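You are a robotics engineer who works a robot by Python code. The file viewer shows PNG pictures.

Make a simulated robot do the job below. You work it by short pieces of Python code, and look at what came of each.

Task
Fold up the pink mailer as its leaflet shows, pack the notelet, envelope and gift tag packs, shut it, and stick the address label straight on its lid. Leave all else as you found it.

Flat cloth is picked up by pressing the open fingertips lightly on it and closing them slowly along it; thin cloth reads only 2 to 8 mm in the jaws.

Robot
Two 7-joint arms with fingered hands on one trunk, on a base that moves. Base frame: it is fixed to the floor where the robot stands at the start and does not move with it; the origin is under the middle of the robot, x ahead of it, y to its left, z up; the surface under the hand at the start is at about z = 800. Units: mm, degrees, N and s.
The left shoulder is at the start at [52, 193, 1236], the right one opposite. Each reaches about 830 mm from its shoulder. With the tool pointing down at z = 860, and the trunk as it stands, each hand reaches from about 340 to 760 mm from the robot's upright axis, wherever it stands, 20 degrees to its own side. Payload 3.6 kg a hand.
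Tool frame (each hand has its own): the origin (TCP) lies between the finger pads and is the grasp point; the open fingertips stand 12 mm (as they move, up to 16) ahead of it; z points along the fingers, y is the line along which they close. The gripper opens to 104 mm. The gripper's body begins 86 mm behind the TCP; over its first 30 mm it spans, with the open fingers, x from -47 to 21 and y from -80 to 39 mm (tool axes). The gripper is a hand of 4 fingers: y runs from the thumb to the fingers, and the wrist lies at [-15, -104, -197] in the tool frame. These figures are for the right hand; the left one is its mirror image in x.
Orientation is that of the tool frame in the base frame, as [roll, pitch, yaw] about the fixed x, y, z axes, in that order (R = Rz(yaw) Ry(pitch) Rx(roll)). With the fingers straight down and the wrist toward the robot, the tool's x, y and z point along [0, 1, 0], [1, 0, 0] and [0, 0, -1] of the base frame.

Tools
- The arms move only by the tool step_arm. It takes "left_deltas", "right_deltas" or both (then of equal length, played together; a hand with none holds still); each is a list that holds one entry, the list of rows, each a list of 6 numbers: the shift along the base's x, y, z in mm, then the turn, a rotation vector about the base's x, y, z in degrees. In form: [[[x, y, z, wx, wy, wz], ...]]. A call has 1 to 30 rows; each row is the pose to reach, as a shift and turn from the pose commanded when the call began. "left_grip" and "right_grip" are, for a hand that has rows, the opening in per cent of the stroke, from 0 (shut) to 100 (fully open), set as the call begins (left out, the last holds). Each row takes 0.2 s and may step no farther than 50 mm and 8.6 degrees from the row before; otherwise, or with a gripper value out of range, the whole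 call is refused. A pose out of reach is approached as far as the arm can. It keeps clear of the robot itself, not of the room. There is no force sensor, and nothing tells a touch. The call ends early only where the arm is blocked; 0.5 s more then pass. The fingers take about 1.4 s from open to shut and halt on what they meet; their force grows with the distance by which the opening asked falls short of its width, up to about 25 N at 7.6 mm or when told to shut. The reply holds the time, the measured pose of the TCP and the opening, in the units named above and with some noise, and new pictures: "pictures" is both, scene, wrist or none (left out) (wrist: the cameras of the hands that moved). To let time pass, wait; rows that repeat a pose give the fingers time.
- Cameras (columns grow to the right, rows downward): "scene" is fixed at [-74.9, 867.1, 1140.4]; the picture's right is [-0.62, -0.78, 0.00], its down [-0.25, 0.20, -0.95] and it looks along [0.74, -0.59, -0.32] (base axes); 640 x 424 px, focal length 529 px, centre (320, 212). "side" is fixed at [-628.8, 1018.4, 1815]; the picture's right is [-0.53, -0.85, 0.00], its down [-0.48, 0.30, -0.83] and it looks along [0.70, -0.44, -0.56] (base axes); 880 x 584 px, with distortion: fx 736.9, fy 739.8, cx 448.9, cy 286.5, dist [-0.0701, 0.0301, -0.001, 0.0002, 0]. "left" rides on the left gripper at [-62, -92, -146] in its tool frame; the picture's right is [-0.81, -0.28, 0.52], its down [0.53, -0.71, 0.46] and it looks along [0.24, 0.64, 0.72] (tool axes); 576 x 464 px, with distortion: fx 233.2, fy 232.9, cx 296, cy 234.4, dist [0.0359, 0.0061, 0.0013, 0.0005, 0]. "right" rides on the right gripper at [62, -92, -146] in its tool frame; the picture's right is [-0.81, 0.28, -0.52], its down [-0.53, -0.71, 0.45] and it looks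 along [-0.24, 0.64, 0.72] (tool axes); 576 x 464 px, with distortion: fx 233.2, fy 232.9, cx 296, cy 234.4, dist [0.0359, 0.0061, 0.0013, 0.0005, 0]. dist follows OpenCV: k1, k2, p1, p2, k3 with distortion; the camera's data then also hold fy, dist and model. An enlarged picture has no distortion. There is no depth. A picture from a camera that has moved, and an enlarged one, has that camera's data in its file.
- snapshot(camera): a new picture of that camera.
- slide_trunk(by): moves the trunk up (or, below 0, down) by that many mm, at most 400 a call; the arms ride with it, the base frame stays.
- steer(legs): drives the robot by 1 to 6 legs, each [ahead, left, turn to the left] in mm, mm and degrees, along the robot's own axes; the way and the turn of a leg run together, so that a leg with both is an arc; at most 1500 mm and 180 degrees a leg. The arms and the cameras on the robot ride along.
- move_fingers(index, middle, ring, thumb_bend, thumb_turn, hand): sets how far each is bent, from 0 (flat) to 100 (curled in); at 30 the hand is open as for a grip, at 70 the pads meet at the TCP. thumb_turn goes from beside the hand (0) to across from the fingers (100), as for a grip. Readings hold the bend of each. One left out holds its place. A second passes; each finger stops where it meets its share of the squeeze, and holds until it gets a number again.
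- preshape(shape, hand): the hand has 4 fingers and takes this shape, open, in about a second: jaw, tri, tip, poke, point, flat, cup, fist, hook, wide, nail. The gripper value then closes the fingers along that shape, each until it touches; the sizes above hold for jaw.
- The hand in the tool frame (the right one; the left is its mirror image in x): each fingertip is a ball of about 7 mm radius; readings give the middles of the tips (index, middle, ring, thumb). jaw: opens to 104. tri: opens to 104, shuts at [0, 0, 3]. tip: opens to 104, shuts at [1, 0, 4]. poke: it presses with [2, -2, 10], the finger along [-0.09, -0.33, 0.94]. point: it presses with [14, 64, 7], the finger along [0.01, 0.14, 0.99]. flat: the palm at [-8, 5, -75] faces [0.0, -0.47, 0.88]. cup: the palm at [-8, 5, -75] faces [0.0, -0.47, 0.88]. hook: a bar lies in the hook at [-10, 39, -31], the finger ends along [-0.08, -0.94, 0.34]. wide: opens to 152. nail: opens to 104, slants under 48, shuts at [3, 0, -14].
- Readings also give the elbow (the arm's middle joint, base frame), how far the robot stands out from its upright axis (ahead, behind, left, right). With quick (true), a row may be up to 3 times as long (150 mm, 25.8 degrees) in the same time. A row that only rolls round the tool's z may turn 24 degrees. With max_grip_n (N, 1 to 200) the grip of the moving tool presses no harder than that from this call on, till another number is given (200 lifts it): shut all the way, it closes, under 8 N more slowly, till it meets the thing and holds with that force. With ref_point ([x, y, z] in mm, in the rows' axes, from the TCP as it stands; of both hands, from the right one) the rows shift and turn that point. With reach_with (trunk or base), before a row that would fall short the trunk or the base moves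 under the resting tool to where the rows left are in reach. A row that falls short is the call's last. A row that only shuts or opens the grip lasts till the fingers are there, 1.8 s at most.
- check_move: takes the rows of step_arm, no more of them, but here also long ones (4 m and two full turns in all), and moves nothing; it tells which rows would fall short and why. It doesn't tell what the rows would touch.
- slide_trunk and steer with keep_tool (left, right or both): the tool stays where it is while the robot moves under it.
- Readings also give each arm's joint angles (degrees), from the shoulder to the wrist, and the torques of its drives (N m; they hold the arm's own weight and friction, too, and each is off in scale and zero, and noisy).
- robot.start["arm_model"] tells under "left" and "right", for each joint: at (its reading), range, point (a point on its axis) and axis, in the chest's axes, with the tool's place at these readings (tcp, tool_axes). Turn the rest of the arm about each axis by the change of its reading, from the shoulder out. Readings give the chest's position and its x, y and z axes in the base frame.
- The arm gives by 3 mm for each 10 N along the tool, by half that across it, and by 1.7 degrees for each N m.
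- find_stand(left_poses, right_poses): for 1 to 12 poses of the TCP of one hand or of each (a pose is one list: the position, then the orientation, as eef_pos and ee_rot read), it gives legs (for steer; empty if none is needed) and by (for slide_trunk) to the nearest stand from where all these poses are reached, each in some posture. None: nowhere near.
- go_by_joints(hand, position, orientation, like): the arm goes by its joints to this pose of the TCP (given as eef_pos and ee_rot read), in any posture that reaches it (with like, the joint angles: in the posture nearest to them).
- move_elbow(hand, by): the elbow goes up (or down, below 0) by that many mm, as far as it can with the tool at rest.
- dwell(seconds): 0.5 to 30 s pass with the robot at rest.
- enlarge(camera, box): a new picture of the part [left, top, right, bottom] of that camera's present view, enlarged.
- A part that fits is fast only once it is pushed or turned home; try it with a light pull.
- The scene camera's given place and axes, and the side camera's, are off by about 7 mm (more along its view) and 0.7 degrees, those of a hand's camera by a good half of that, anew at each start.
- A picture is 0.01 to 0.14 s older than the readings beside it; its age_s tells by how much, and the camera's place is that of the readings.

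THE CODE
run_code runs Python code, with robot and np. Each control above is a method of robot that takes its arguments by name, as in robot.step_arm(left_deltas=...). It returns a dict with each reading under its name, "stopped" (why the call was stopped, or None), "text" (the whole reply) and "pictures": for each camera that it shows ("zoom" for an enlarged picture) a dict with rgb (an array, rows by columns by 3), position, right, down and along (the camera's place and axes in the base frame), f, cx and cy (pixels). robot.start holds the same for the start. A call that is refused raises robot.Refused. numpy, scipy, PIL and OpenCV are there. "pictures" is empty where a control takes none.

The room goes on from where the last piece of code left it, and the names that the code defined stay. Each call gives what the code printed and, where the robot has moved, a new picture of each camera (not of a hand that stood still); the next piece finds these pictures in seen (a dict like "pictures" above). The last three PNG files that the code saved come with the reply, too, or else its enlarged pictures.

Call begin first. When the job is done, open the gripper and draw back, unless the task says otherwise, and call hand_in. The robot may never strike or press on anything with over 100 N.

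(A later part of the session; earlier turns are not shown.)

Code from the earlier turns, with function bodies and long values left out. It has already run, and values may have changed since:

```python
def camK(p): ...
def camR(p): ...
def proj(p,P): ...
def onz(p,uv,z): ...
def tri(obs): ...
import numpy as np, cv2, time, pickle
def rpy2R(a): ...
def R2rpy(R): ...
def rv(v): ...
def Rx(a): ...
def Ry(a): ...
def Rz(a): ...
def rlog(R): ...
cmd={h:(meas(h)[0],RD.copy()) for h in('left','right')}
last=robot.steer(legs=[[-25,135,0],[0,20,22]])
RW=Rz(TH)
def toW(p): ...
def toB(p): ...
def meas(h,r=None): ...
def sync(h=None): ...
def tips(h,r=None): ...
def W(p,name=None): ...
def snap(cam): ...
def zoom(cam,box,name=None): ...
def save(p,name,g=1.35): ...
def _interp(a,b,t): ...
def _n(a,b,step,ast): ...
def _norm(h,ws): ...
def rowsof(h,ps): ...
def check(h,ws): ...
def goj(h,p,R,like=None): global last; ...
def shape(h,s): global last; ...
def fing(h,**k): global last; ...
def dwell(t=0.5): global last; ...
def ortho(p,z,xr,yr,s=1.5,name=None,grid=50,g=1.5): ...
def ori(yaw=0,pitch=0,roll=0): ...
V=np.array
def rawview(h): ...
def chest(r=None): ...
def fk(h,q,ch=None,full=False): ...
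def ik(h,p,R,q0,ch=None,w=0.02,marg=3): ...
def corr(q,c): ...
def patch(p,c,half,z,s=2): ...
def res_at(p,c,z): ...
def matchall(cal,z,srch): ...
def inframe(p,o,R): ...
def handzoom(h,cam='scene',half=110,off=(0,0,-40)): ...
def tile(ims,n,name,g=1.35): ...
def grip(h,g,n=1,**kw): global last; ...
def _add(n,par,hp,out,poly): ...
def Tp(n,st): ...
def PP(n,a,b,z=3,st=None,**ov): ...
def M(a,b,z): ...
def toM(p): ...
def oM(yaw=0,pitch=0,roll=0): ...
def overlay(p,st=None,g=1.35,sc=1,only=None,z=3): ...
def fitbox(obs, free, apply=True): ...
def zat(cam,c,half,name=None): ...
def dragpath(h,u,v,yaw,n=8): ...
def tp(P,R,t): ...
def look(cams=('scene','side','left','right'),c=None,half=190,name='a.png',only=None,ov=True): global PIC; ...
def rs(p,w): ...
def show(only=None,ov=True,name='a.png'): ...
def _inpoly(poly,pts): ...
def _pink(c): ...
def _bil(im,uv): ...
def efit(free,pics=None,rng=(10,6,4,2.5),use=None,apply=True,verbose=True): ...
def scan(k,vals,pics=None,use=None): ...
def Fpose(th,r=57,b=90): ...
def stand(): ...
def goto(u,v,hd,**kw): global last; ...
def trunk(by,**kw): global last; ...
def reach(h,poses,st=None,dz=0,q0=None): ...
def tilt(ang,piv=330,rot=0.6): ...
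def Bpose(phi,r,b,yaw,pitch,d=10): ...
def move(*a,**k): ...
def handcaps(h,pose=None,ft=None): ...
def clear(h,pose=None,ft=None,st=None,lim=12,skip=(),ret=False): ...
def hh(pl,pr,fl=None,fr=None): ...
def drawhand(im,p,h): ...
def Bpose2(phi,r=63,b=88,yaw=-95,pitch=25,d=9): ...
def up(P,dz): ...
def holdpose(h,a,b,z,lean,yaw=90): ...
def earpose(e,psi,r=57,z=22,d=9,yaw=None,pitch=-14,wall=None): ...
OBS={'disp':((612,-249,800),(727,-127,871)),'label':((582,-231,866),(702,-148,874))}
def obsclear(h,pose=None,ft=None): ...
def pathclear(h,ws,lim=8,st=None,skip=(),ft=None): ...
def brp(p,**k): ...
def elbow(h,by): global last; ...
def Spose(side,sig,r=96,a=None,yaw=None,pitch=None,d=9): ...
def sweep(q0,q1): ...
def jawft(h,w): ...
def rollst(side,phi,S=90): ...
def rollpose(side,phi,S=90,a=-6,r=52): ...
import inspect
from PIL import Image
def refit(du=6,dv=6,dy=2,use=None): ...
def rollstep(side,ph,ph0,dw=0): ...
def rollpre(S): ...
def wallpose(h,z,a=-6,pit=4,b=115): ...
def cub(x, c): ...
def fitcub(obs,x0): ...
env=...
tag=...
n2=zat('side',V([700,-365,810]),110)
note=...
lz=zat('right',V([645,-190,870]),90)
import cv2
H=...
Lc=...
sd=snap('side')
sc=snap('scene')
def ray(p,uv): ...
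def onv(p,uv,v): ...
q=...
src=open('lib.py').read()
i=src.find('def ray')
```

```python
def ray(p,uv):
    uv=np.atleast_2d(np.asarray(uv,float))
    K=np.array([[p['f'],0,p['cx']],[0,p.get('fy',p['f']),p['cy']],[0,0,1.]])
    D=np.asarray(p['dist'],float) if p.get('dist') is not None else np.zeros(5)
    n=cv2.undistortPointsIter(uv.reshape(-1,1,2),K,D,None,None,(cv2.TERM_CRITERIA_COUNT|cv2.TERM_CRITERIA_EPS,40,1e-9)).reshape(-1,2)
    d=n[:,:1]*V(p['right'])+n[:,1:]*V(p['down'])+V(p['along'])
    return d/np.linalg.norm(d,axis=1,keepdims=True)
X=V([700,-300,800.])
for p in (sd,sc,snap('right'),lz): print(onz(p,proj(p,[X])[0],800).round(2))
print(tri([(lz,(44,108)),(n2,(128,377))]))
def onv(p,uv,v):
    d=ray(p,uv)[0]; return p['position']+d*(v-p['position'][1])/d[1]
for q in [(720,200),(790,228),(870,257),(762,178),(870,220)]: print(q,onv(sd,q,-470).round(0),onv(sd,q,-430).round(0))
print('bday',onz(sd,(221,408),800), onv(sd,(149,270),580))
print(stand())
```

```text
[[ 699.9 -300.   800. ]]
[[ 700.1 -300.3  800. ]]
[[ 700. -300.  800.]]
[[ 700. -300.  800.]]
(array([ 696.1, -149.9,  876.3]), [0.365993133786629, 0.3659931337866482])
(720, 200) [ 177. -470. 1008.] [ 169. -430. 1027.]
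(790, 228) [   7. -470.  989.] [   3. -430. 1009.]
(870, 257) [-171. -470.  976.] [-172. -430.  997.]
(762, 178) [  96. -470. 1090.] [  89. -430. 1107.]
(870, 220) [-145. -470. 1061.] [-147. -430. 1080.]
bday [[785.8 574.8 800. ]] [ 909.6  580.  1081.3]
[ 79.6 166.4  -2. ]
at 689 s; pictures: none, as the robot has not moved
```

```python
gN=tp(V([note[0],note[1]+5,809.]),ori(note[2]),[0,0,3.5])
for st in [(110,60,-10),(130,30,-15),(130,0,-20),(140,60,-25),(120,-30,-10)]:
    print(st); r=reach('right',[(gN[0]+V([0,0,150]),gN[1]),gN],st=st); print(r)
def base_pose(P):
    return list(map(float,toB(P[0])))+list(map(float,R2rpy(RW@P[1])))
print(robot.find_stand(right_poses=[base_pose(gN),base_pose((gN[0]+V([0,0,150]),gN[1]))])['text'])
print(base_pose(meas('right')), last['right_eef_pos'], last['right_ee_rot'])
```

```text
(110, 60, -10)
right tcp [ 690.6 -372.7  962.5] err 0.0 [ 67  22  -1  69  27 -80 -15] elbow [ 329.9 -293.9 1059.4] wrist [ 585.7 -384.7 1159.8]
right tcp [ 690.6 -372.7  812.5] err 0.0 [ 62  19  -1  49  29 -56 -24] elbow [ 319.6 -273.3 1033.1] wrist [ 585.8 -384.7 1009.8]
None
(130, 30, -15)
right tcp [ 690.6 -372.7  962.5] err 0.0 [ 66  17  -6  75  26 -82 -11] elbow [ 329.2 -313.2 1046.6] wrist [ 585.7 -384.7 1159.8]
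right tcp [ 690.6 -372.7  812.5] err 0.0 [ 59  14  -7  57  26 -59 -18] elbow [ 311.6 -292.3 1016.7] wrist [ 585.8 -384.7 1009.8]
None
(130, 0, -20)
right tcp [ 690.6 -372.7  962.5] err 0.0 [ 68   9 -11  73  22 -82  -9] elbow [ 325.6 -323.8 1048.6] wrist [ 585.7 -384.7 1159.8]
right tcp [ 690.6 -372.7  812.5] err 0.0 [ 61   7 -12  55  22 -58 -15] elbow [ 307.7 -304.9 1019.9] wrist [ 585.8 -384.7 1009.8]
None
(140, 60, -25)
right tcp [ 690.6 -372.7  962.5] err 0.0 [ 74   7  -8  60  23 -77 -19] elbow [ 329.7 -278.8 1076.2] wrist [ 585.7 -384.7 1159.8]
right tcp [ 690.6 -372.7  812.5] err 0.0 [ 71   5  -8  35  26 -52 -29] elbow [ 328.1 -263.5 1061.9] wrist [ 585.7 -384.7 1009.8]
None
(120, -30, -10)
right tcp [ 690.6 -372.7  962.5] err 0.0 [ 61  18  -7  85  23 -85  -2] elbow [ 329.3 -356.8 1028.7] wrist [ 585.8 -384.7 1159.8]
right tcp [ 690.6 -372.7  812.5] err 0.0 [ 52  15  -8  68  22 -62  -7] elbow [ 300.8 -336.5  995.4] wrist [ 585.8 -384.7 1009.8]
None
legs: [[75.0, -75.0, 0.0]]
by: -100.0
[612.9000000000001, -73.69999999999997, 989.7, 170.1, 0.0, 72.19999999999999] [612.9, -73.7, 989.7] [170.1, 0.0, 72.2]
at 689 s; pictures: scene, side
```

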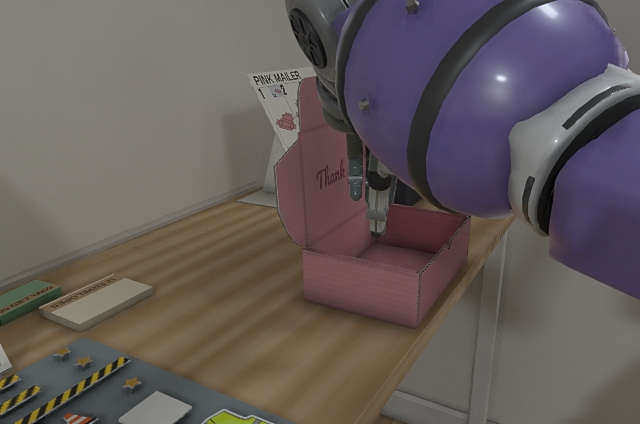

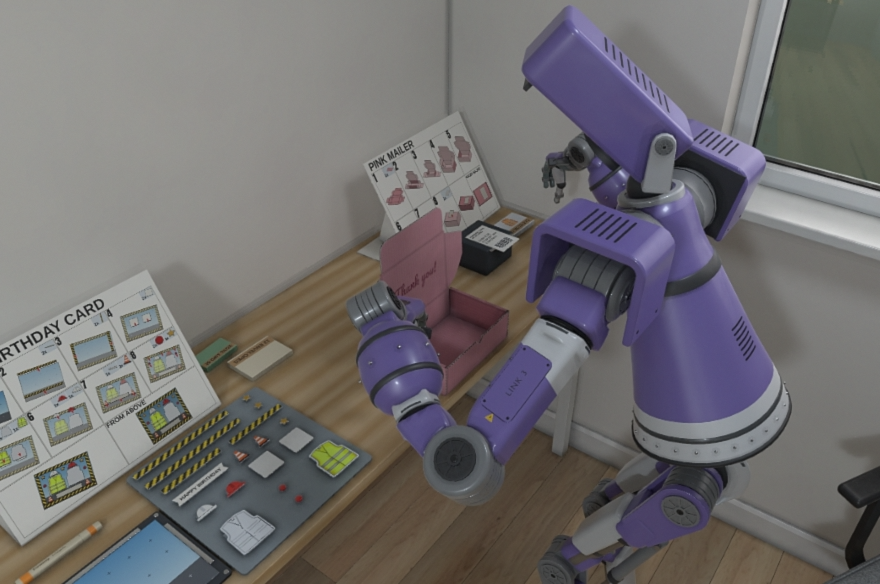

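```python
wl=[(V([400,420,1000.]),ori(-45,15))]; wr=[(V([470,-110,1000.]),ori(10,15))]
print(check('left',wl)); print(check('right',wr))
move(left=wl,right=wr,step=30)
goto(110,40,-8)
print(stand(), meas('left')[0], meas('right')[0], toW(last['right_elbow']))
```

```text
every row is in reach
left fingertips at the last pose, as now bent (base frame): [[238.0, 522.0, 1004.0], [244.0, 538.0, 1004.0], [250.0, 553.0, 1008.0], [185.0, 551.0, 989.0]]
every row is in reach
right fingertips at the last pose, as now bent (base frame): [[499.0, 98.0, 1004.0], [509.0, 84.0, 1004.0], [517.0, 69.0, 1008.0], [452.0, 61.0, 989.0]]
left at [ 400.6  417.8 1001. ] err [ 0.6 -2.2  1. ] [-0.1 -0.4  0.2] w 46.2 J [-12  42  41 141  86 -70 -27]
right at [ 470.9 -106.1 1000.9] err [0.9 3.9 0.9] [-0.1 -0.   0.2] w 45.8 J [ 13  33  18 143  41 -82   8]
stand [105.   40.2  -7.6] None []
[105.   40.2  -7.6] [ 454.9  257.  1001.2] [ 473.8 -272.4 1001.2] [ 103.2 -334.   980.7]
at 694 s; pictures: scene, right, left, side
```

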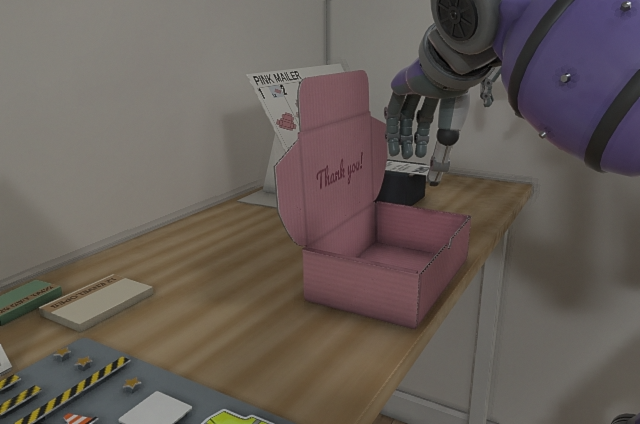

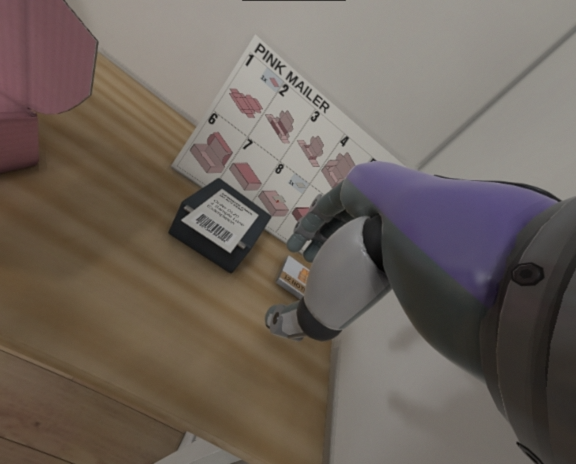

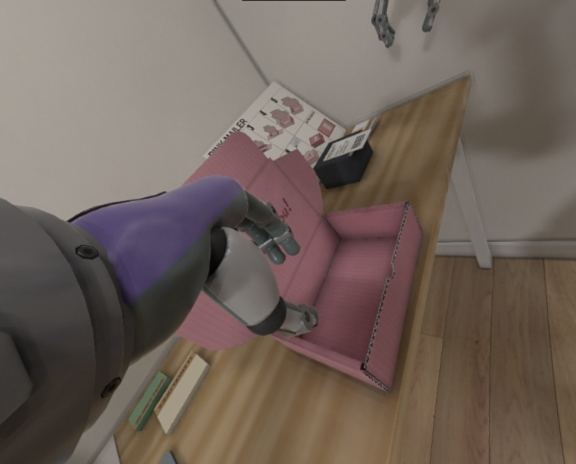

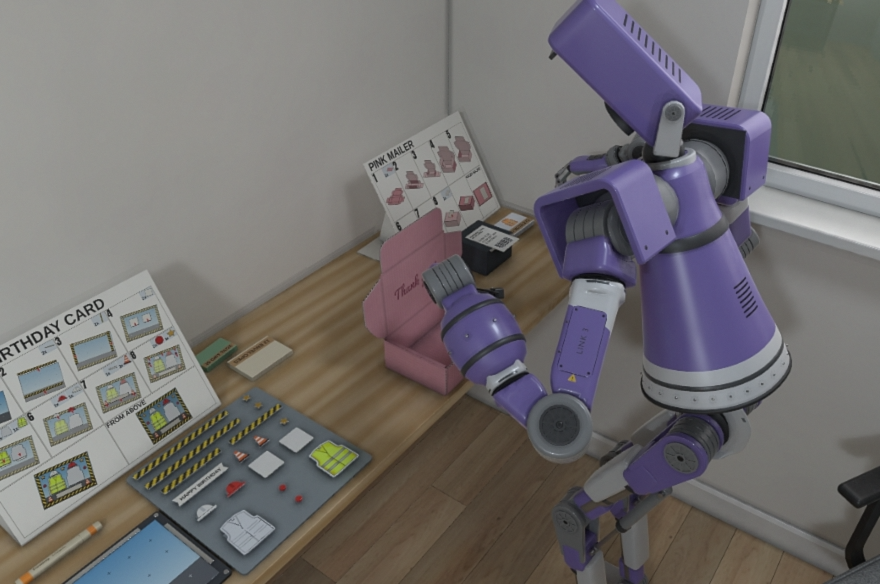

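```python
gN=tp(V([note[0],note[1]+7,809.]),ori(note[2]),[0,0,3])
move(right=[(V([600,-310,970.]),ori(0,5))],step=25,rg=90); print(toW(last['right_elbow']))
print(check('right',[up(gN,110),gN]))
move(right=[up(gN,110)],step=20); print(toW(last['right_elbow']))
def drawcub(p,x,g=1.35):
    im=np.ascontiguousarray(np.clip(p['rgb']*g,0,255).astype(np.uint8))
    for t in (0,1):
        uv=proj(p,[cub(x,(a,b,t)) for a,b in[(-1,-1),(-1,1),(1,1),(1,-1)]]); cv2.polylines(im,[uv.round().astype(np.int32)],True,(0,255,0),1)
    return im
za=zat('right',cub(note,(0,0,1)),100); zb=zat('side',cub(note,(0,0,1))+V([0,0,40]),160)
Image.fromarray(np.hstack([drawcub(za,note)[:460],drawcub(zb,note)[:460]])).save('a.png')
```

```text
right at [ 600.7 -308.3  971.3] err [0.7 1.7 1.3] [-0.1  0.  -0.1] w 93.1 J [ 43  34  -3 111  35 -84   8]
[ 232.6 -348.  1005.1]
every row is in reach
right fingertips at the last pose, as now bent (base frame): [[828.0, -56.0, 808.0], [834.0, -72.0, 808.0], [841.0, -87.0, 812.0], [729.0, -99.0, 809.0]]
right at [ 688.6 -368.4  919.5] err [-2.   2.2 -2.5] [-0.1 -0.1  0.1] w 93.1 J [ 60  29 -10  74  34 -73  -5]
[ 311.4 -335.1 1042.7]
at 697 s; pictures: scene, right, side, a.png
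```

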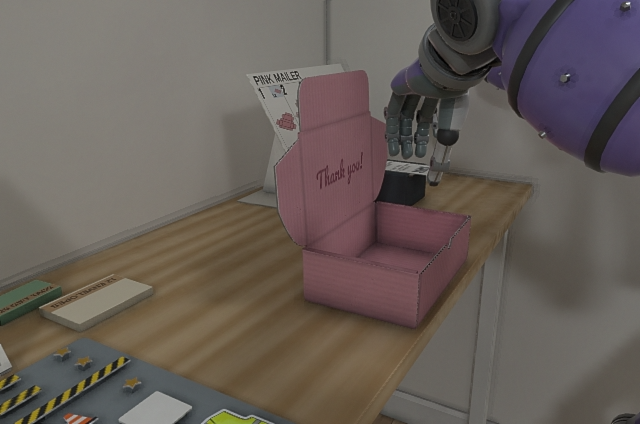

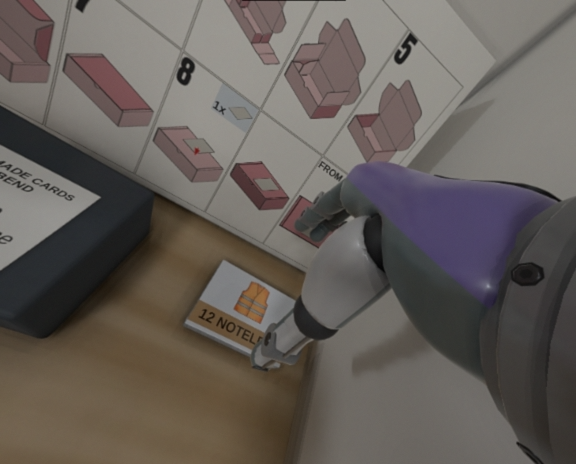

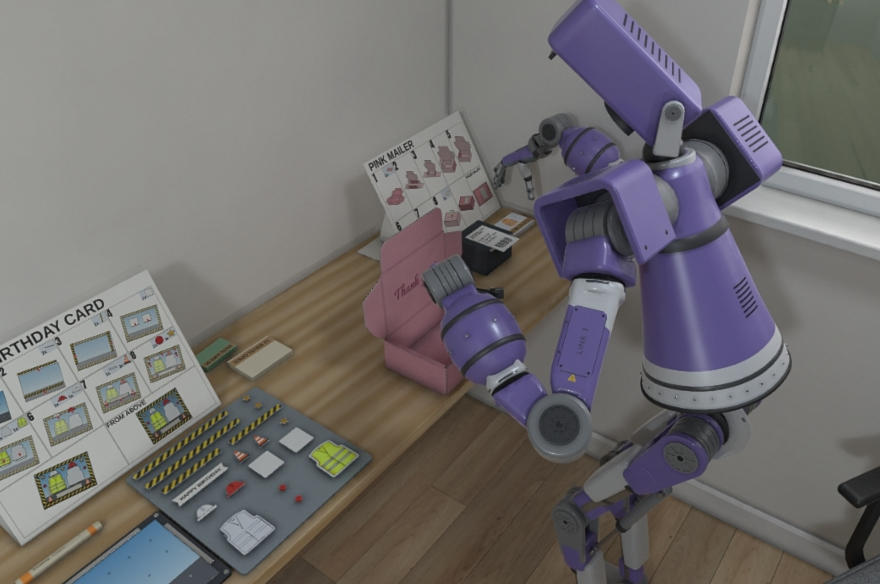

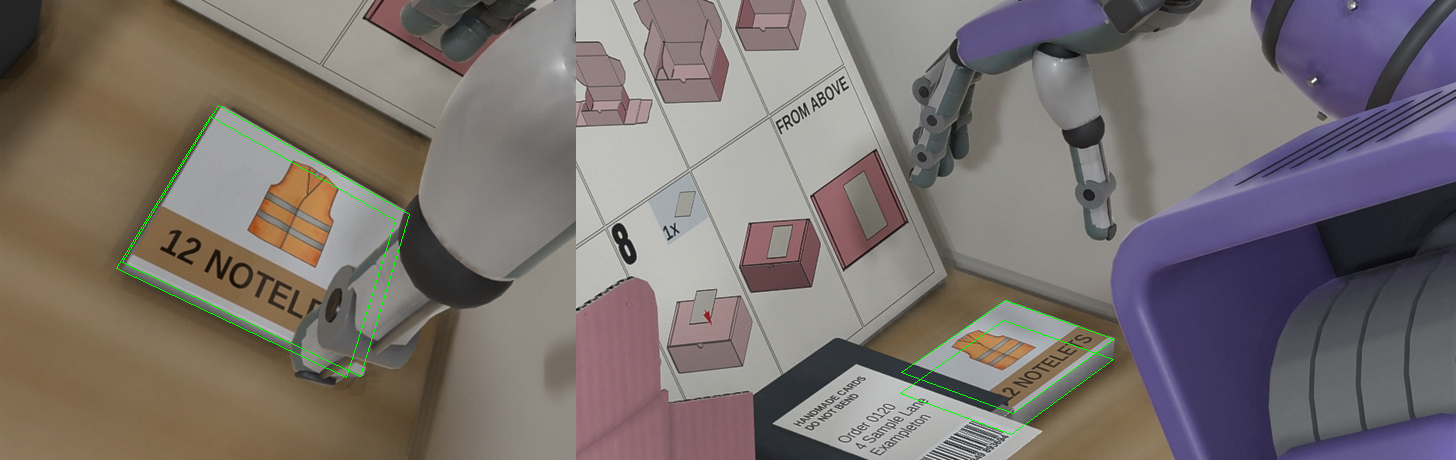

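```python
def settle(h,P,n=1,step=4):
    """go to P, correcting the steady error"""
    move(**{h:[P]},step=step,quiet=True)
    for i in range(n):
        e=meas(h)[0]-P[0]
        if np.linalg.norm(e)>1.2: move(**{h:[(cmd[h][0]-np.clip(e,-4,4),P[1])]},step=step,quiet=True)
    off=cmd[h][0]-P[0]; print('settled',h,(meas(h)[0]-P[0]).round(1),'offset',off.round(1)); return off
move(right=[up(gN,25)],step=18)
off=settle('right',up(gN,14),step=6)
move(right=[(gN[0]+off,gN[1])],step=5)
print(tips('right').round(1))
grip('right',60,4,max_grip_n=12)
print(tips('right').round(1))
p,R=cmd['right']
move(right=[up((p,R),d) for d in (6,14,24,40)],step=10)
za=zat('right',cub(note,(0,0,1))+V([0,0,30]),100); zb=zat('side',cub(note,(0,0,1))+V([0,0,40]),130)
Image.fromarray(np.hstack([za['rgb'][:460],zb['rgb'][:460]])).save('a.png')
```

```text
right at [ 690.2 -372.   835.4] err [-0.4 -1.3 -1.6] [-0.1 -0.2  0.1] w 93.1 J [ 57  26 -11  63  34 -60 -10]
settled right [-0.2 -0.1 -0.5] offset [-0.9  1.   0.1]
right at [ 691.1 -369.4  811.5] err [ 1.4  0.3 -0.6] [-0.2 -0.3 -0.1] w 93.0 J [ 56  25 -11  58  34 -56 -12]
[[ 745.5 -365.2  808.6]
 [ 744.5 -382.6  807.3]
 [ 745.  -398.6  812.1]
 [ 636.9 -368.6  808.3]]
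right grip 60 w 70.0 [43.0, 43.0, 43.0, 44.0, 99.0] [[6.4, 41.6, 4.4], [-10.9, 41.4, 4.6], [-26.8, 43.8, -0.1], [1.4, -41.6, 3.5]]
[[ 732.8 -364.5  807.3]
 [ 732.1 -381.8  807.2]
 [ 734.  -397.7  812. ]
 [ 649.5 -366.9  807.9]]
right at [ 690.7 -369.6  851.6] err [ 1.   0.  -0.5] [-0.2 -0.2 -0.1] w 70.0 J [ 57  27 -11  65  34 -62  -9]
at 704 s; pictures: scene, right, side, a.png
```

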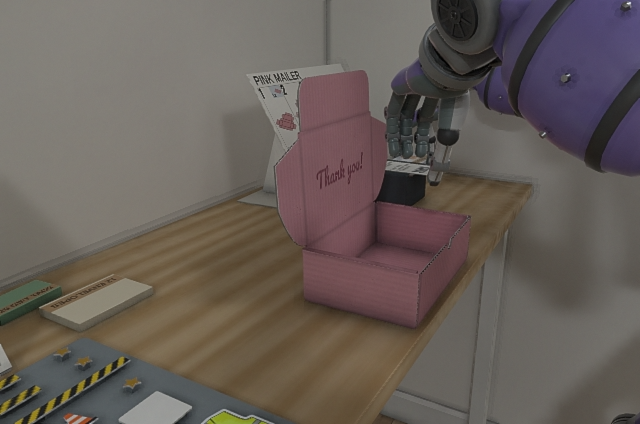

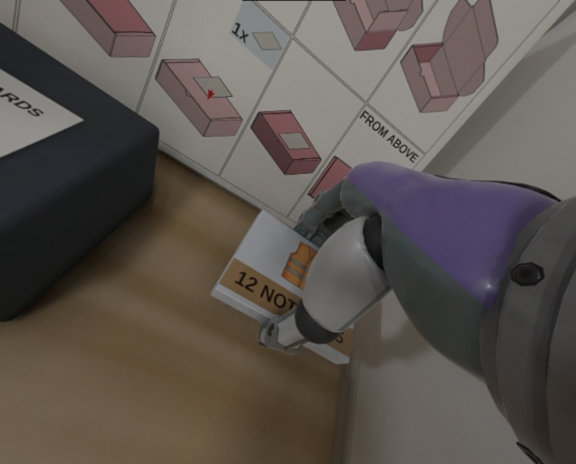

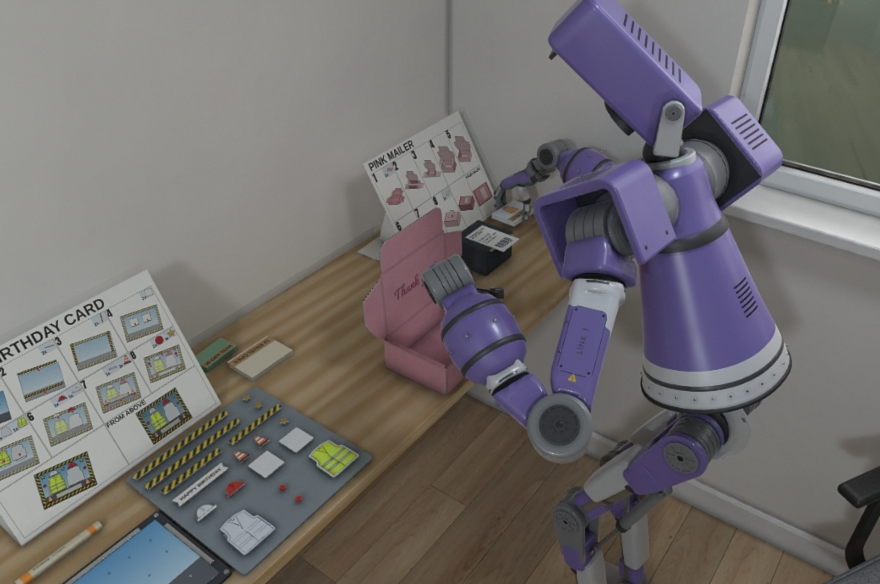

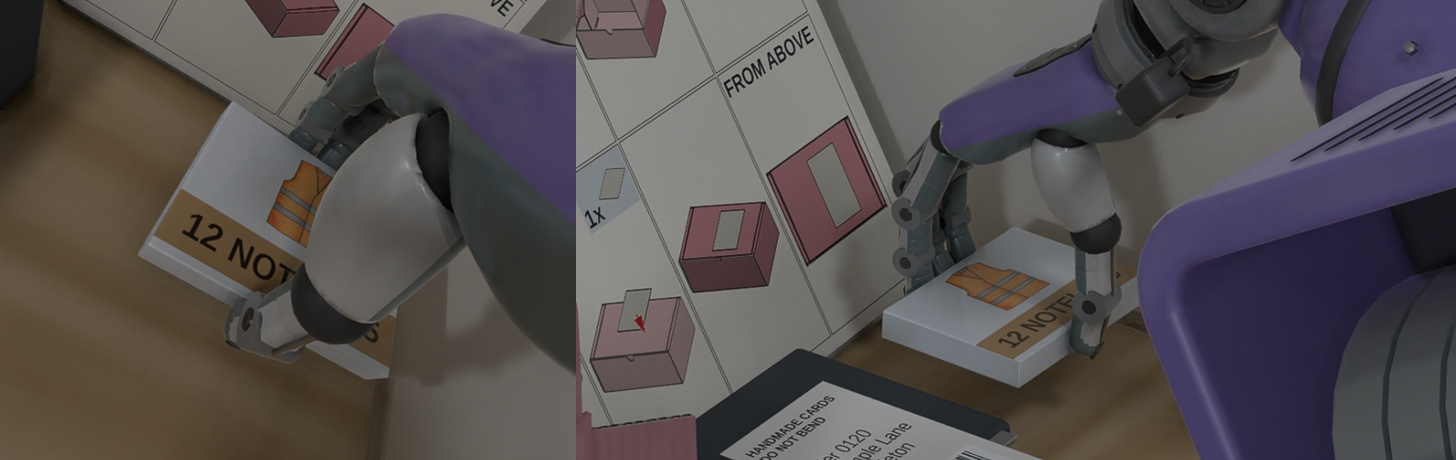

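```python
p,R=cmd['right']
move(right=[(V([680,-360,935.]),R),(V([520,-240,945.]),ori(0))],step=22)
pN=(M(2,8.3,3+11.7),oM(0))
for w in (70,80,86): print(w,clear('right',pN,jawft('right',w),lim=25))
for st in [(90,240,0),(80,200,5)]:
    print(st); reach('right',[up(pN,130),pN],st=st)
gE=tp(V([env[0],env[1]-8,808.]),ori(env[2]),[0,0,3]); gT=tp(V([tag[0],tag[1]-7,808.]),ori(tag[2]),[0,0,3])
print(robot.find_stand(left_poses=[base_pose(gE),base_pose(up(gE,100)),base_pose(gT),base_pose(up(gT,100))])['text'])
print(last['text'][-400:])
```

```text
right at [ 518.8 -241.6  945.6] err [-1.2 -1.6  0.6] [-0.1 -0.2  0.1] w 69.9 J [ 31  32  -6 129  29 -93  18]
70 base-m3:1 base-i3:1 base-t3:1 table-i3:4 table-m3:4 table-t3:4 base-r3:4 table-r3:7 B-m2:9 B-m1:9 base-m2:13 B-m3:14 table-m2:16 base-i2:16 B-r1:17 B-r2:17 base-r2:18 Lid-m1:18 table-i2:19 base-t2:19 B-r3:19 F-t2:20 Lid-m2:20 F-t1:21 F-t3:21 table-r2:22 table-t2:22 Lid-r1:22 Lid-r2:23 B-i3:24
80 base-m3:1 base-i3:1 base-t3:1 table-i3:4 table-m3:4 table-t3:4 base-r3:4 table-r3:7 B-m2:7 B-m1:7 B-m3:11 base-m2:14 B-r2:15 B-r1:15 B-r3:15 Lid-m1:16 table-m2:17 base-i2:17 F-t2:17 F-t3:18 Lid-m2:18 base-r2:19 base-t2:19 table-i2:20 F-t1:20 B-i3:20 Lid-r1:21 table-r2:22 table-t2:22 B-i2:22 Lid-r2:22
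86 base-m3:0 base-i3:1 base-t3:1 table-i3:4 table-m3:4 table-t3:4 base-r3:4 B-m2:6 B-m1:6 table-r3:7 B-m3:8 B-r2:13 B-r3:13 base-m2:14 F-t2:15 B-r1:15 Lid-m1:15 F-t3:16 base-i2:17 B-i3:17 Lid-m2:17 table-m2:18 base-r2:19 base-t2:19 F-t1:19 B-i2:19 table-i2:20 Lid-r1:20 Lid-r2:21 table-r2:22 table-t2:22 B-i1:24
(90, 240, 0)
right tcp [524.3 175.1 944.7] err 0.0 [  40   11  -32  129   -1 -108   33] elbow [267.3   2.9 952.5] wrist [ 419.9  159.6 1142. ]
right tcp [524.3 175.1 814.7] err 0.0 [ 28  15 -36 115  -6 -82  39] elbow [205.3 -19.5 937.2] wrist [ 419.9  159.7 1012. ]
(80, 200, 5)
right tcp [524.3 175.1 944.7] err 0.0 [  41    9  -33  127   -5 -109   36] elbow [281.2 -10.3 953.2] wrist [ 419.9  159.6 1142. ]
right tcp [524.3 175.1 814.7] err 0.0 [ 29  13 -37 113  -9 -84  43] elbow [222.9 -38.5 936.6] wrist [ 419.9  159.7 1012. ]
legs: [[150.0, 150.0, 0.0]]
by: -100.0
: [9.59, 4.46, 1.06, 8.33, -0.34, 0.58, -0.03]
right_elbow: [299.8, -232.3, 983.3]
right joints allow a turn about the tool's z of: [90.0, -220.0]
trunk travel left (down, up): [-466.0, 71.0]
robot x, y, heading: [81.9, 77.0, 14.7]
stands out: [517.0, 260.0, 497.0, 426.0]
chest position: [117.2, 84.3, 1244.9]
chest axes: [[0.9023, 0.2371, -0.3601], [-0.2541, 0.9672, 0.0], [0.3483, 0.0915, 0.9329]]
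at 707 s; pictures: scene, right, side
```

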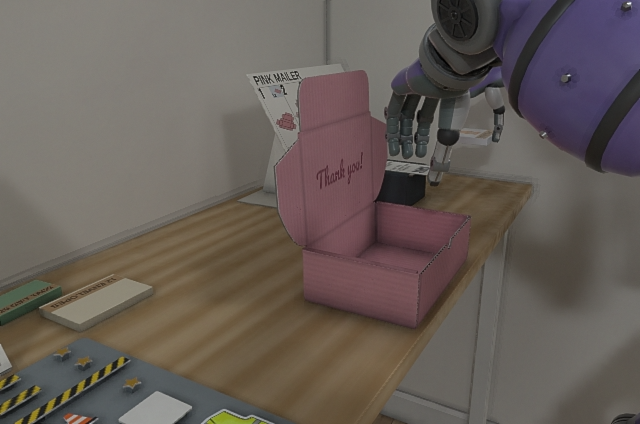

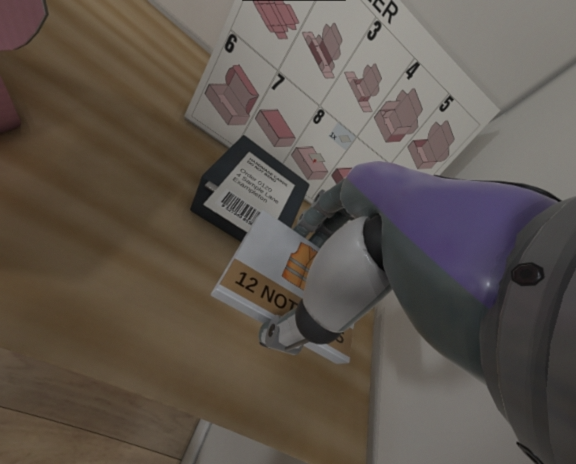

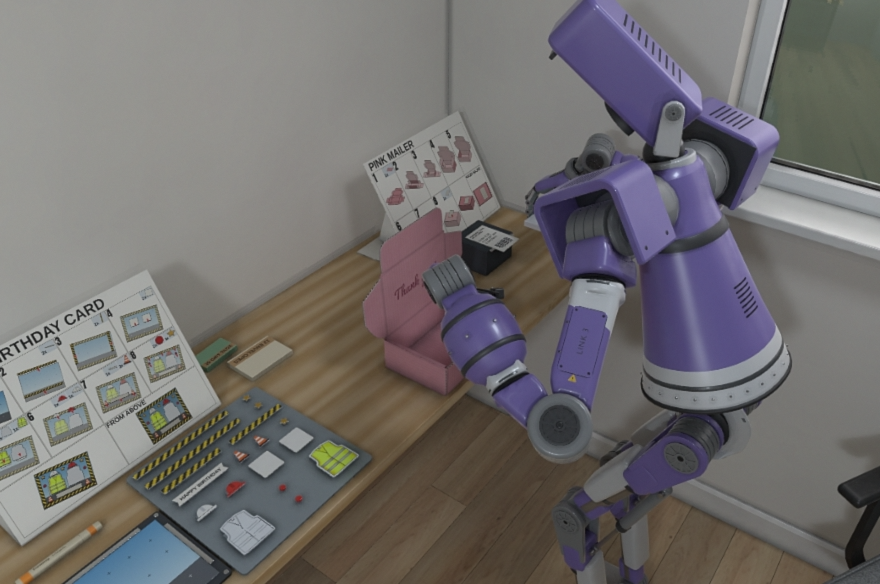

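```python
move(right=[(V([485,-230,945.]),ori(-7))],step=22)
goto(75,290,0)
print(meas('right')[0],meas('left')[0])
look(half=220,ov=False); efit(['u','v','yaw','B'],rng=(6,4,2.5))
pN=(M(1,8.3,3+11.7),oM(0))
ws=[up((M(-10,8,14.7),oM(0)),115),up(pN,80),up(pN,25)]
print(pathclear('right',ws,10),check('right',ws+[pN]))
move(right=ws[:1],step=25)
look(half=220)
```

```text
right at [ 487.2 -230.   945.8] err [2.2 0.  0.8] [-0.  -0.4 -0.1] w 69.9 J [ 26  30  -6 138  22 -98  26]
stand [ 76.3 282.9   0. ] None []
[484.2  66.7 945.5] [390.6 544.6 999. ]
{'u': 523.1, 'v': 165.4, 'yaw': 0.0, 'B': 86.0} {'F': '58/84', 'B': '1/1', 'Tuck': '41/50', 'FL': '6/14', 'BL': '7/12', 'SL': '43/50', 'WL': '38/61', 'BR': '2/3', 'SR': '16/18', 'TR': '1/2', 'IR': '22/31', 'base': '12/13', 'TL': '2/3', 'IL': '2/8', 'WR': '36/43', 'Lid': '1/2', 'FR': '0/2'}
('', {'disp': 203, 'label': 211}) every row is in reach
right fingertips at the last pose, as now bent (base frame): [[456.0, 380.0, 811.0], [463.0, 365.0, 811.0], [469.0, 349.0, 815.0], [380.0, 344.0, 812.0]]
right at [513.5 173.6 929.8] err [0.3 0.3 0.1] [-0.2 -0.2  0.2] w 69.5 J [  36   17  -27  129    4 -102   32]
at 713 s; pictures: scene, right, left, side, a.png
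```

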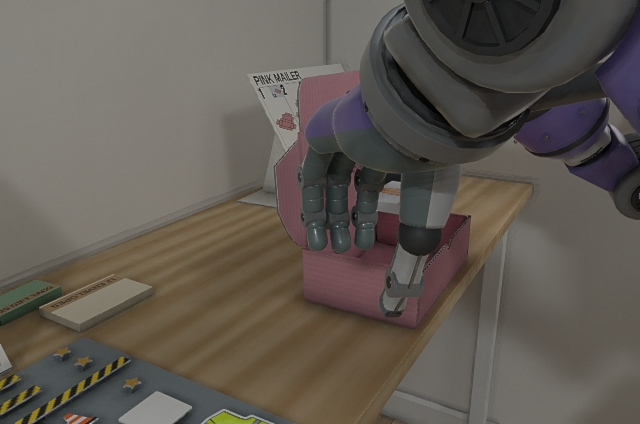

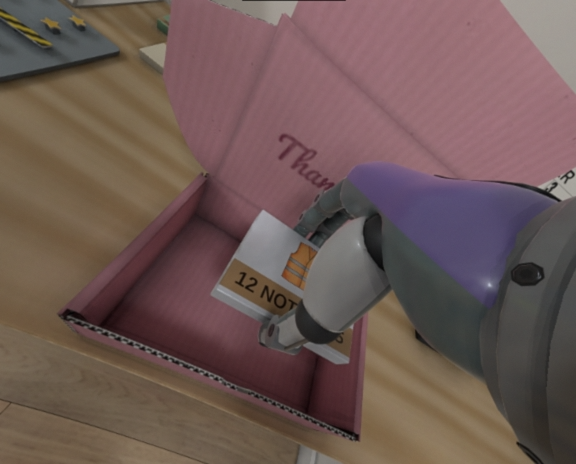

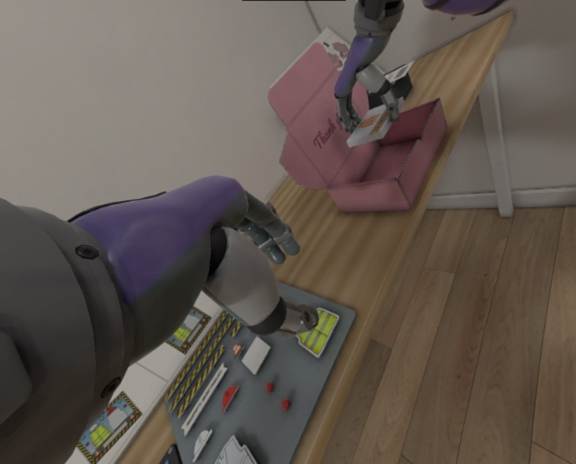

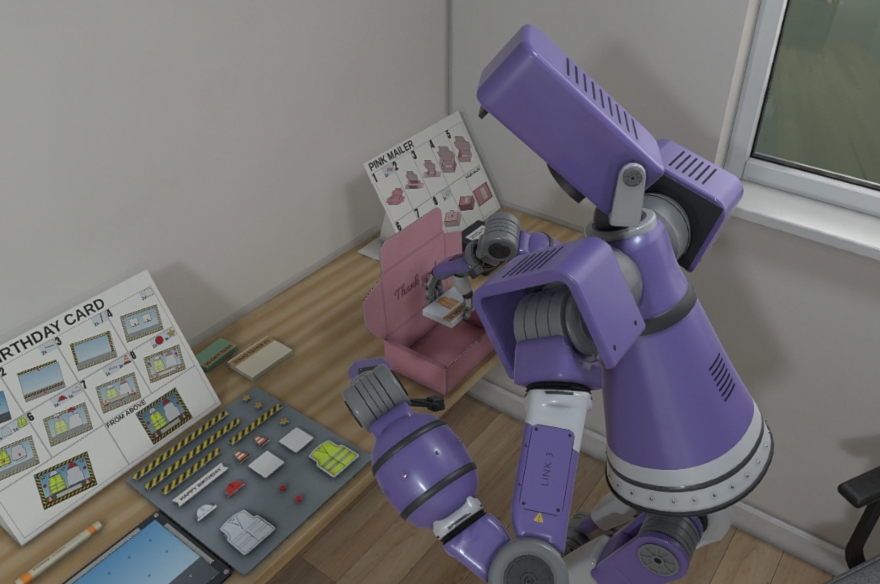

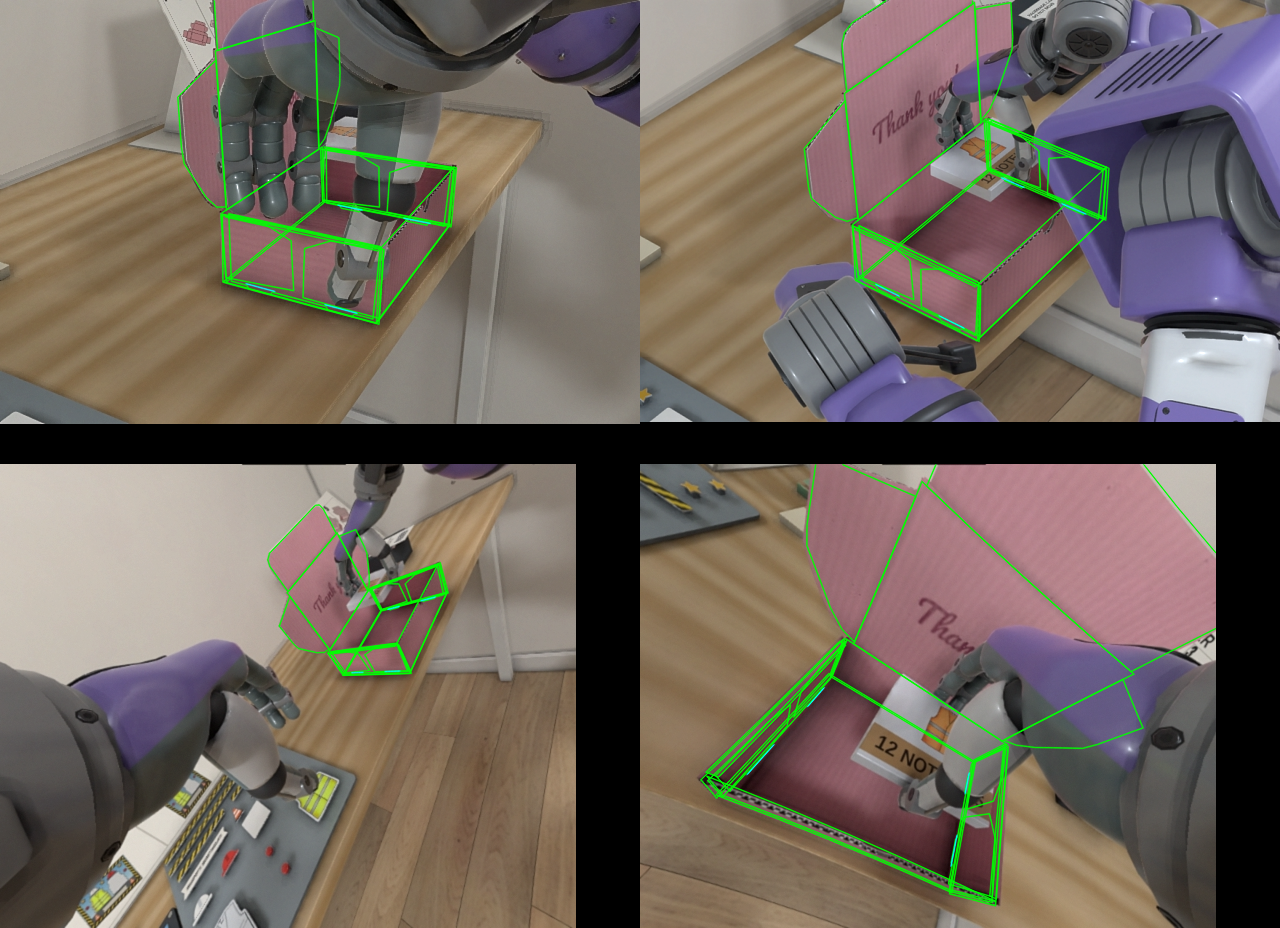

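```python
move(right=ws[1:],step=18)
off=settle('right',up(pN,8),step=6)
move(right=[(pN[0]+off,pN[1])],step=4)
grip('right',80,2)
p,R=cmd['right']
move(right=[up((p,R),30)],step=10)
move(right=[up((p,R),85),(M(-30,-30,140),oM(5,5)),(V([440,20,980.]),ori(20,15))],step=25)
noteB=V([M(1,0,0)[0],M(1,0,0)[1],0,73.5,105.1,16.3])
za=zat('right',M(0,0,20),150); zb=zat('side',M(0,0,20),150)
Image.fromarray(np.hstack([drawcub(za,noteB)[:460],drawcub(zb,noteB)[:460]])).save('a.png')
for st,dz in [((200,330,5),0),((200,330,5),-80),((220,330,0),0),((180,330,0),-100)]:
    print(st,dz); reach('left',[up(gE,100),gE,up(gT,100),gT],st=st,dz=dz)
```

```text
right at [525.3 173.5 838.8] err [ 1.2 -0.2 -0.9] [-0.2 -0.2  0.2] w 69.5 J [ 29  18 -28 117   0 -83  33]
settled right [ 0.1 -0.9  0.5] offset [-1.2 -0.4  0.1]
right at [523.4 172.5 815.2] err [ 0.5 -0.8  0.4] [-0.2 -0.2  0.2] w 69.8 J [ 27  18 -29 114  -1 -78  34]
right grip 80 w 82.5 [38.0, 38.0, 38.0, 38.0, 98.0] [[8.0, 48.0, 4.1], [-11.1, 48.1, 4.2], [-28.5, 48.8, -0.6], [-0.3, -49.3, 3.4]]
right at [522.9 173.7 843.7] err [-0.   0.4 -1.1] [-0.1 -0.3  0.2] w 82.5 J [ 29  19 -29 118   1 -84  34]
!! None [('right hand out of reach, approached as far as the arm can', 'row 9 (row 9: joint 4 at its end (1 is at the shoulder); short by 12.0 mm and 1.0 degrees)')]
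right at [470.3  88.4 954.1] err [0. 0. 0.] [0. 0. 0.] w 82.6 J [ 17  36  -4 144  26 -83  22]
Traceback (most recent call last):
  File "code117", line 7, in <module>
    move(right=[up((p,R),85),(M(-30,-30,140),oM(5,5)),(V([440,20,980.]),ori(20,15))],step=25)
    ~~~~^^^^^^^^^^^^^^^^^^^^^^^^^^^^^^^^^^^^^^^^^^^^^^^^^^^^^^^^^^^^^^^^^^^^^^^^^^^^^^^^^^^^^
  File "code39", line 5, in move
    if not ok and not soft: raise RuntimeError('move fell short')
                            ^^^^^^^^^^^^^^^^^^^^^^^^^^^^^^^^^^^^^
RuntimeError: move fell short
at 721 s; pictures: scene, right, side
```

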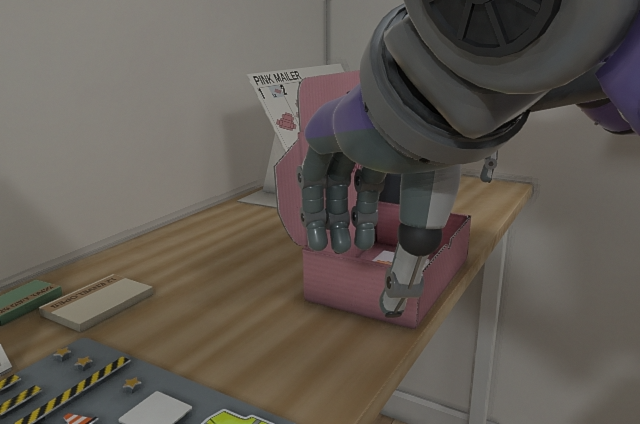

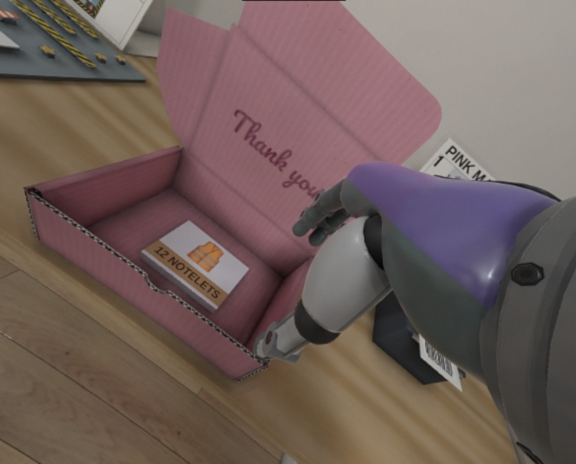

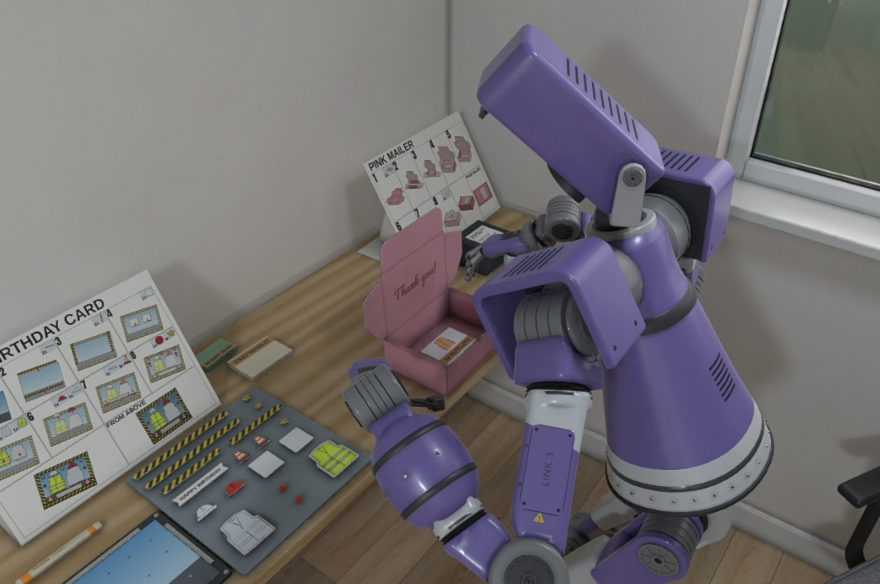

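```python
noteB=V([M(1,0,0)[0],M(1,0,0)[1],0,73.5,105.1,16.3])
za=zat('right',M(0,0,20),150); zb=zat('side',M(0,0,20),150)
Image.fromarray(np.hstack([drawcub(za,noteB)[:460],drawcub(zb,noteB)[:460]])).save('a.png')
for st,dz in [((230,300,0),0),((230,330,-10),0),((200,330,-10),-80),((250,330,0),0)]:
    print(st,dz); reach('left',[up(gE,100),gE,up(gT,100),gT],st=st,dz=dz)
wr=[(V([460,-20,960.]),ori(25,10)),(V([360,-120,950.]),ori(40,10))]
print(check('right',wr))
```

```text
(230, 300, 0) 0
left tcp [830.7 418.9 911. ] err 0.0 [ 53   3 -12  90   2 -84  11] elbow [470.3 496.8 988.1] wrist [ 726.7  436.4 1108.3]
left tcp [830.7 418.9 811. ] err 0.0 [ 48   2 -13  78   1 -67  12] elbow [445.8 495.8 971.2] wrist [ 726.7  436.4 1008.3]
left tcp [917.6 472.5 911. ] err 0.0 [ 69   4  -9  61   3 -71  12] elbow [ 530.3  505.9 1048.5] wrist [ 812.3  478.3 1108.3]
left tcp [917.6 472.5 811. ] err 0.0 [ 67   3 -10  44   2 -53  13] elbow [ 525.4  498.8 1041.8] wrist [ 812.3  478.3 1008.3]
(230, 330, -10) 0
left tcp [830.7 418.9 911. ] err 0.0 [ 48   9  -8  98   2 -88  16] elbow [483.8 520.9 975.2] wrist [ 726.7  436.4 1108.3]
left tcp [830.7 418.9 811. ] err 0.0 [ 42   8  -9  86   0 -70  18] elbow [454.6 522.  958.5] wrist [ 726.7  436.4 1008.3]
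left tcp [917.6 472.5 911. ] err 0.0 [ 61  11  -5  73   3 -77  16] elbow [ 540.1  527.4 1022.6] wrist [ 812.3  478.3 1108.3]
left tcp [917.6 472.5 811. ] err 0.0 [ 58  10  -6  59   1 -60  17] elbow [ 526.   521.9 1008.3] wrist [ 812.3  478.3 1008.3]
(200, 330, -10) -80
left tcp [830.7 418.9 911. ] err 0.0 [ 61  12 -10  94   7 -96  18] elbow [508.2 525.6 940.5] wrist [ 726.7  436.4 1108.3]
left tcp [830.7 418.9 811. ] err 0.0 [ 52  11 -11  88   5 -81  19] elbow [471.6 530.2 908.4] wrist [ 726.7  436.4 1008.3]
left tcp [917.6 472.5 911. ] err 0.0 [ 74  14  -9  67   6 -83  16] elbow [550.5 529.7 995.8] wrist [ 812.3  478.3 1108.3]
left tcp [917.6 472.5 811. ] err 0.0 [ 67  12  -9  59   5 -68  17] elbow [530.1 527.4 965.9] wrist [ 812.3  478.3 1008.3]
(250, 330, 0) 0
left tcp [830.7 418.9 911. ] err 0.0 [ 50   0 -15  94  -2 -86  13] elbow [478.  509.7 979.3] wrist [ 726.7  436.4 1108.3]
left tcp [830.7 418.9 811. ] err 0.0 [ 45   0 -16  82  -3 -69  15] elbow [450.9 511.9 962.6] wrist [ 726.7  436.4 1008.3]
left tcp [917.6 472.5 911. ] err 0.0 [ 65   2 -11  69   0 -75  15] elbow [ 536.7  522.3 1031.2] wrist [ 812.3  478.3 1108.3]
left tcp [917.6 472.5 811. ] err 0.0 [ 62   1 -11  54  -2 -58  16] elbow [ 525.7  517.9 1019.2] wrist [ 812.3  478.3 1008.3]
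every row is in reach
right fingertips at the last pose, as now bent (base frame): [[398.0, 70.0, 957.0], [414.0, 62.0, 957.0], [429.0, 54.0, 961.0], [359.0, -18.0, 940.0]]
at 721 s; pictures: scene, side, a.png
```

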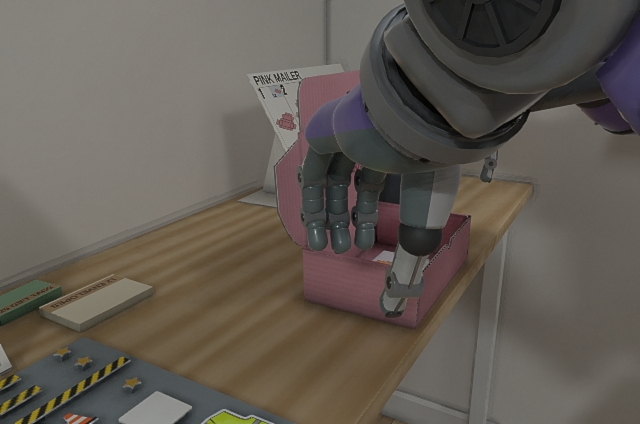

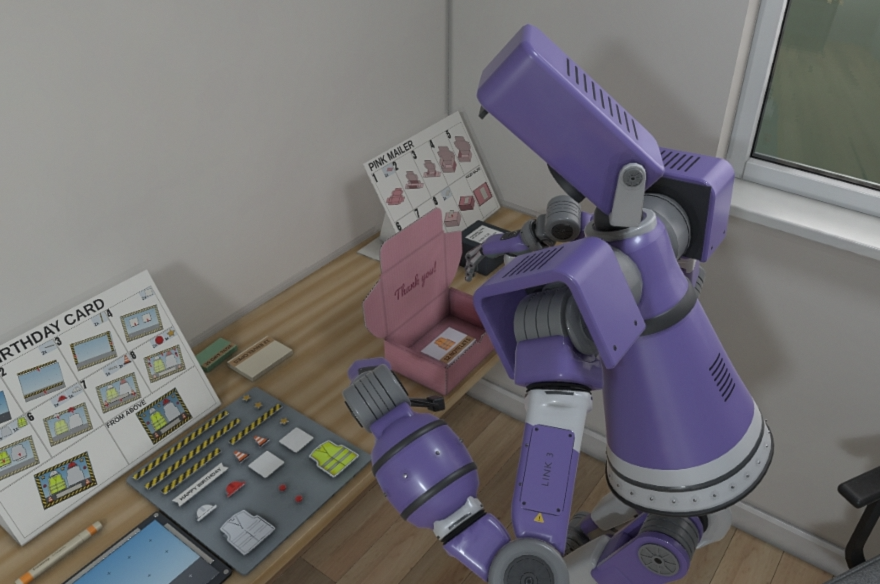

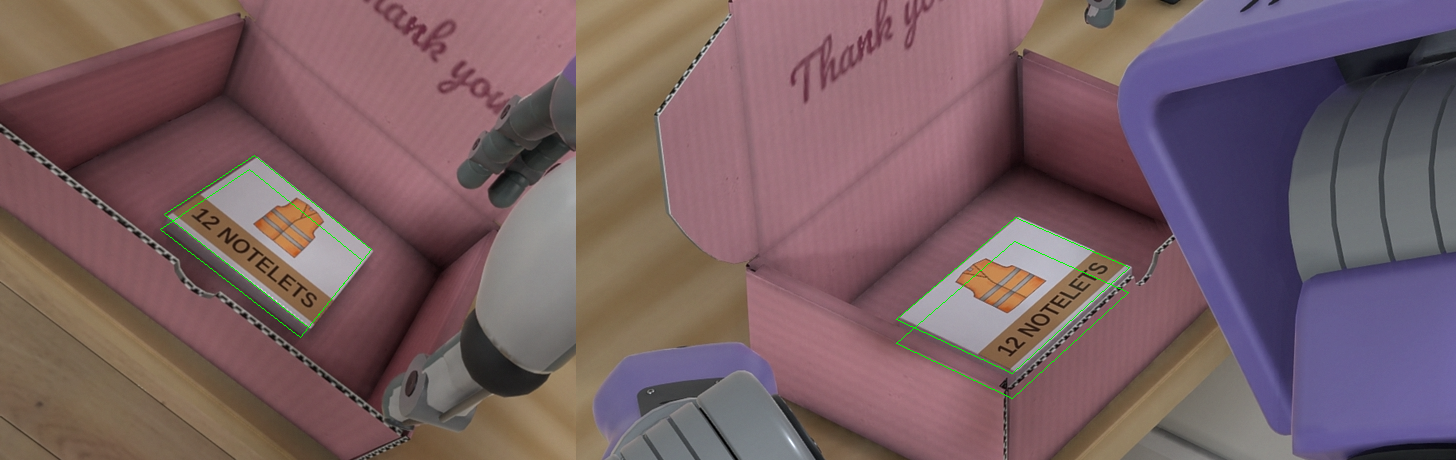

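```python
move(right=wr,step=30)
goto(218,330,-8)
print(meas('right')[0],meas('left')[0],toW(last['right_elbow']),toW(last['left_elbow']))
gE=tp(V([env[0],env[1]-8,808.3]),ori(env[2]),[0,0,3])
ws=[(V([700,470,970.]),ori(-15,8)),up(gE,95)]
print(check('left',ws+[gE]))
move(left=ws,step=28,lg=93)
za=zat('left',cub(env,(0.5,0.3,1)),130); zb=zat('scene',cub(env,(0.5,0.3,1))+V([0,0,40]),160)
ia=drawcub(za,env); ib=drawcub(zb,env)
Image.fromarray(np.hstack([drawcub(dict(za,rgb=ia),tag,1)[:420],ib[:420]])).save('a.png')
```

```text
right at [ 361.9 -121.6  949. ] err [ 1.9 -1.6 -1. ] [ 0.3 -0.5 -0.1] w 82.6 J [-21  41  53 118  97 -75 -53]
stand [221.1 334.1  -8. ] None []
[ 451.7 -106.9  949.3] [571.9 547.  999.9] [  86.7  -70.5 1064.3] [ 233.3  749.4 1043.3]
every row is in reach
left fingertips at the last pose, as now bent (base frame): [[640.0, 708.0, 808.0], [634.0, 724.0, 808.0], [628.0, 739.0, 812.0], [580.0, 692.0, 809.0]]
left at [832.2 418.5 908.2] err [ 1.5 -0.4  1.9] [ 0.1  0.3 -0.1] w 94.8 J [ 55  20 -26  94  13 -84  31]
at 728 s; pictures: scene, right, left, side, a.png
```

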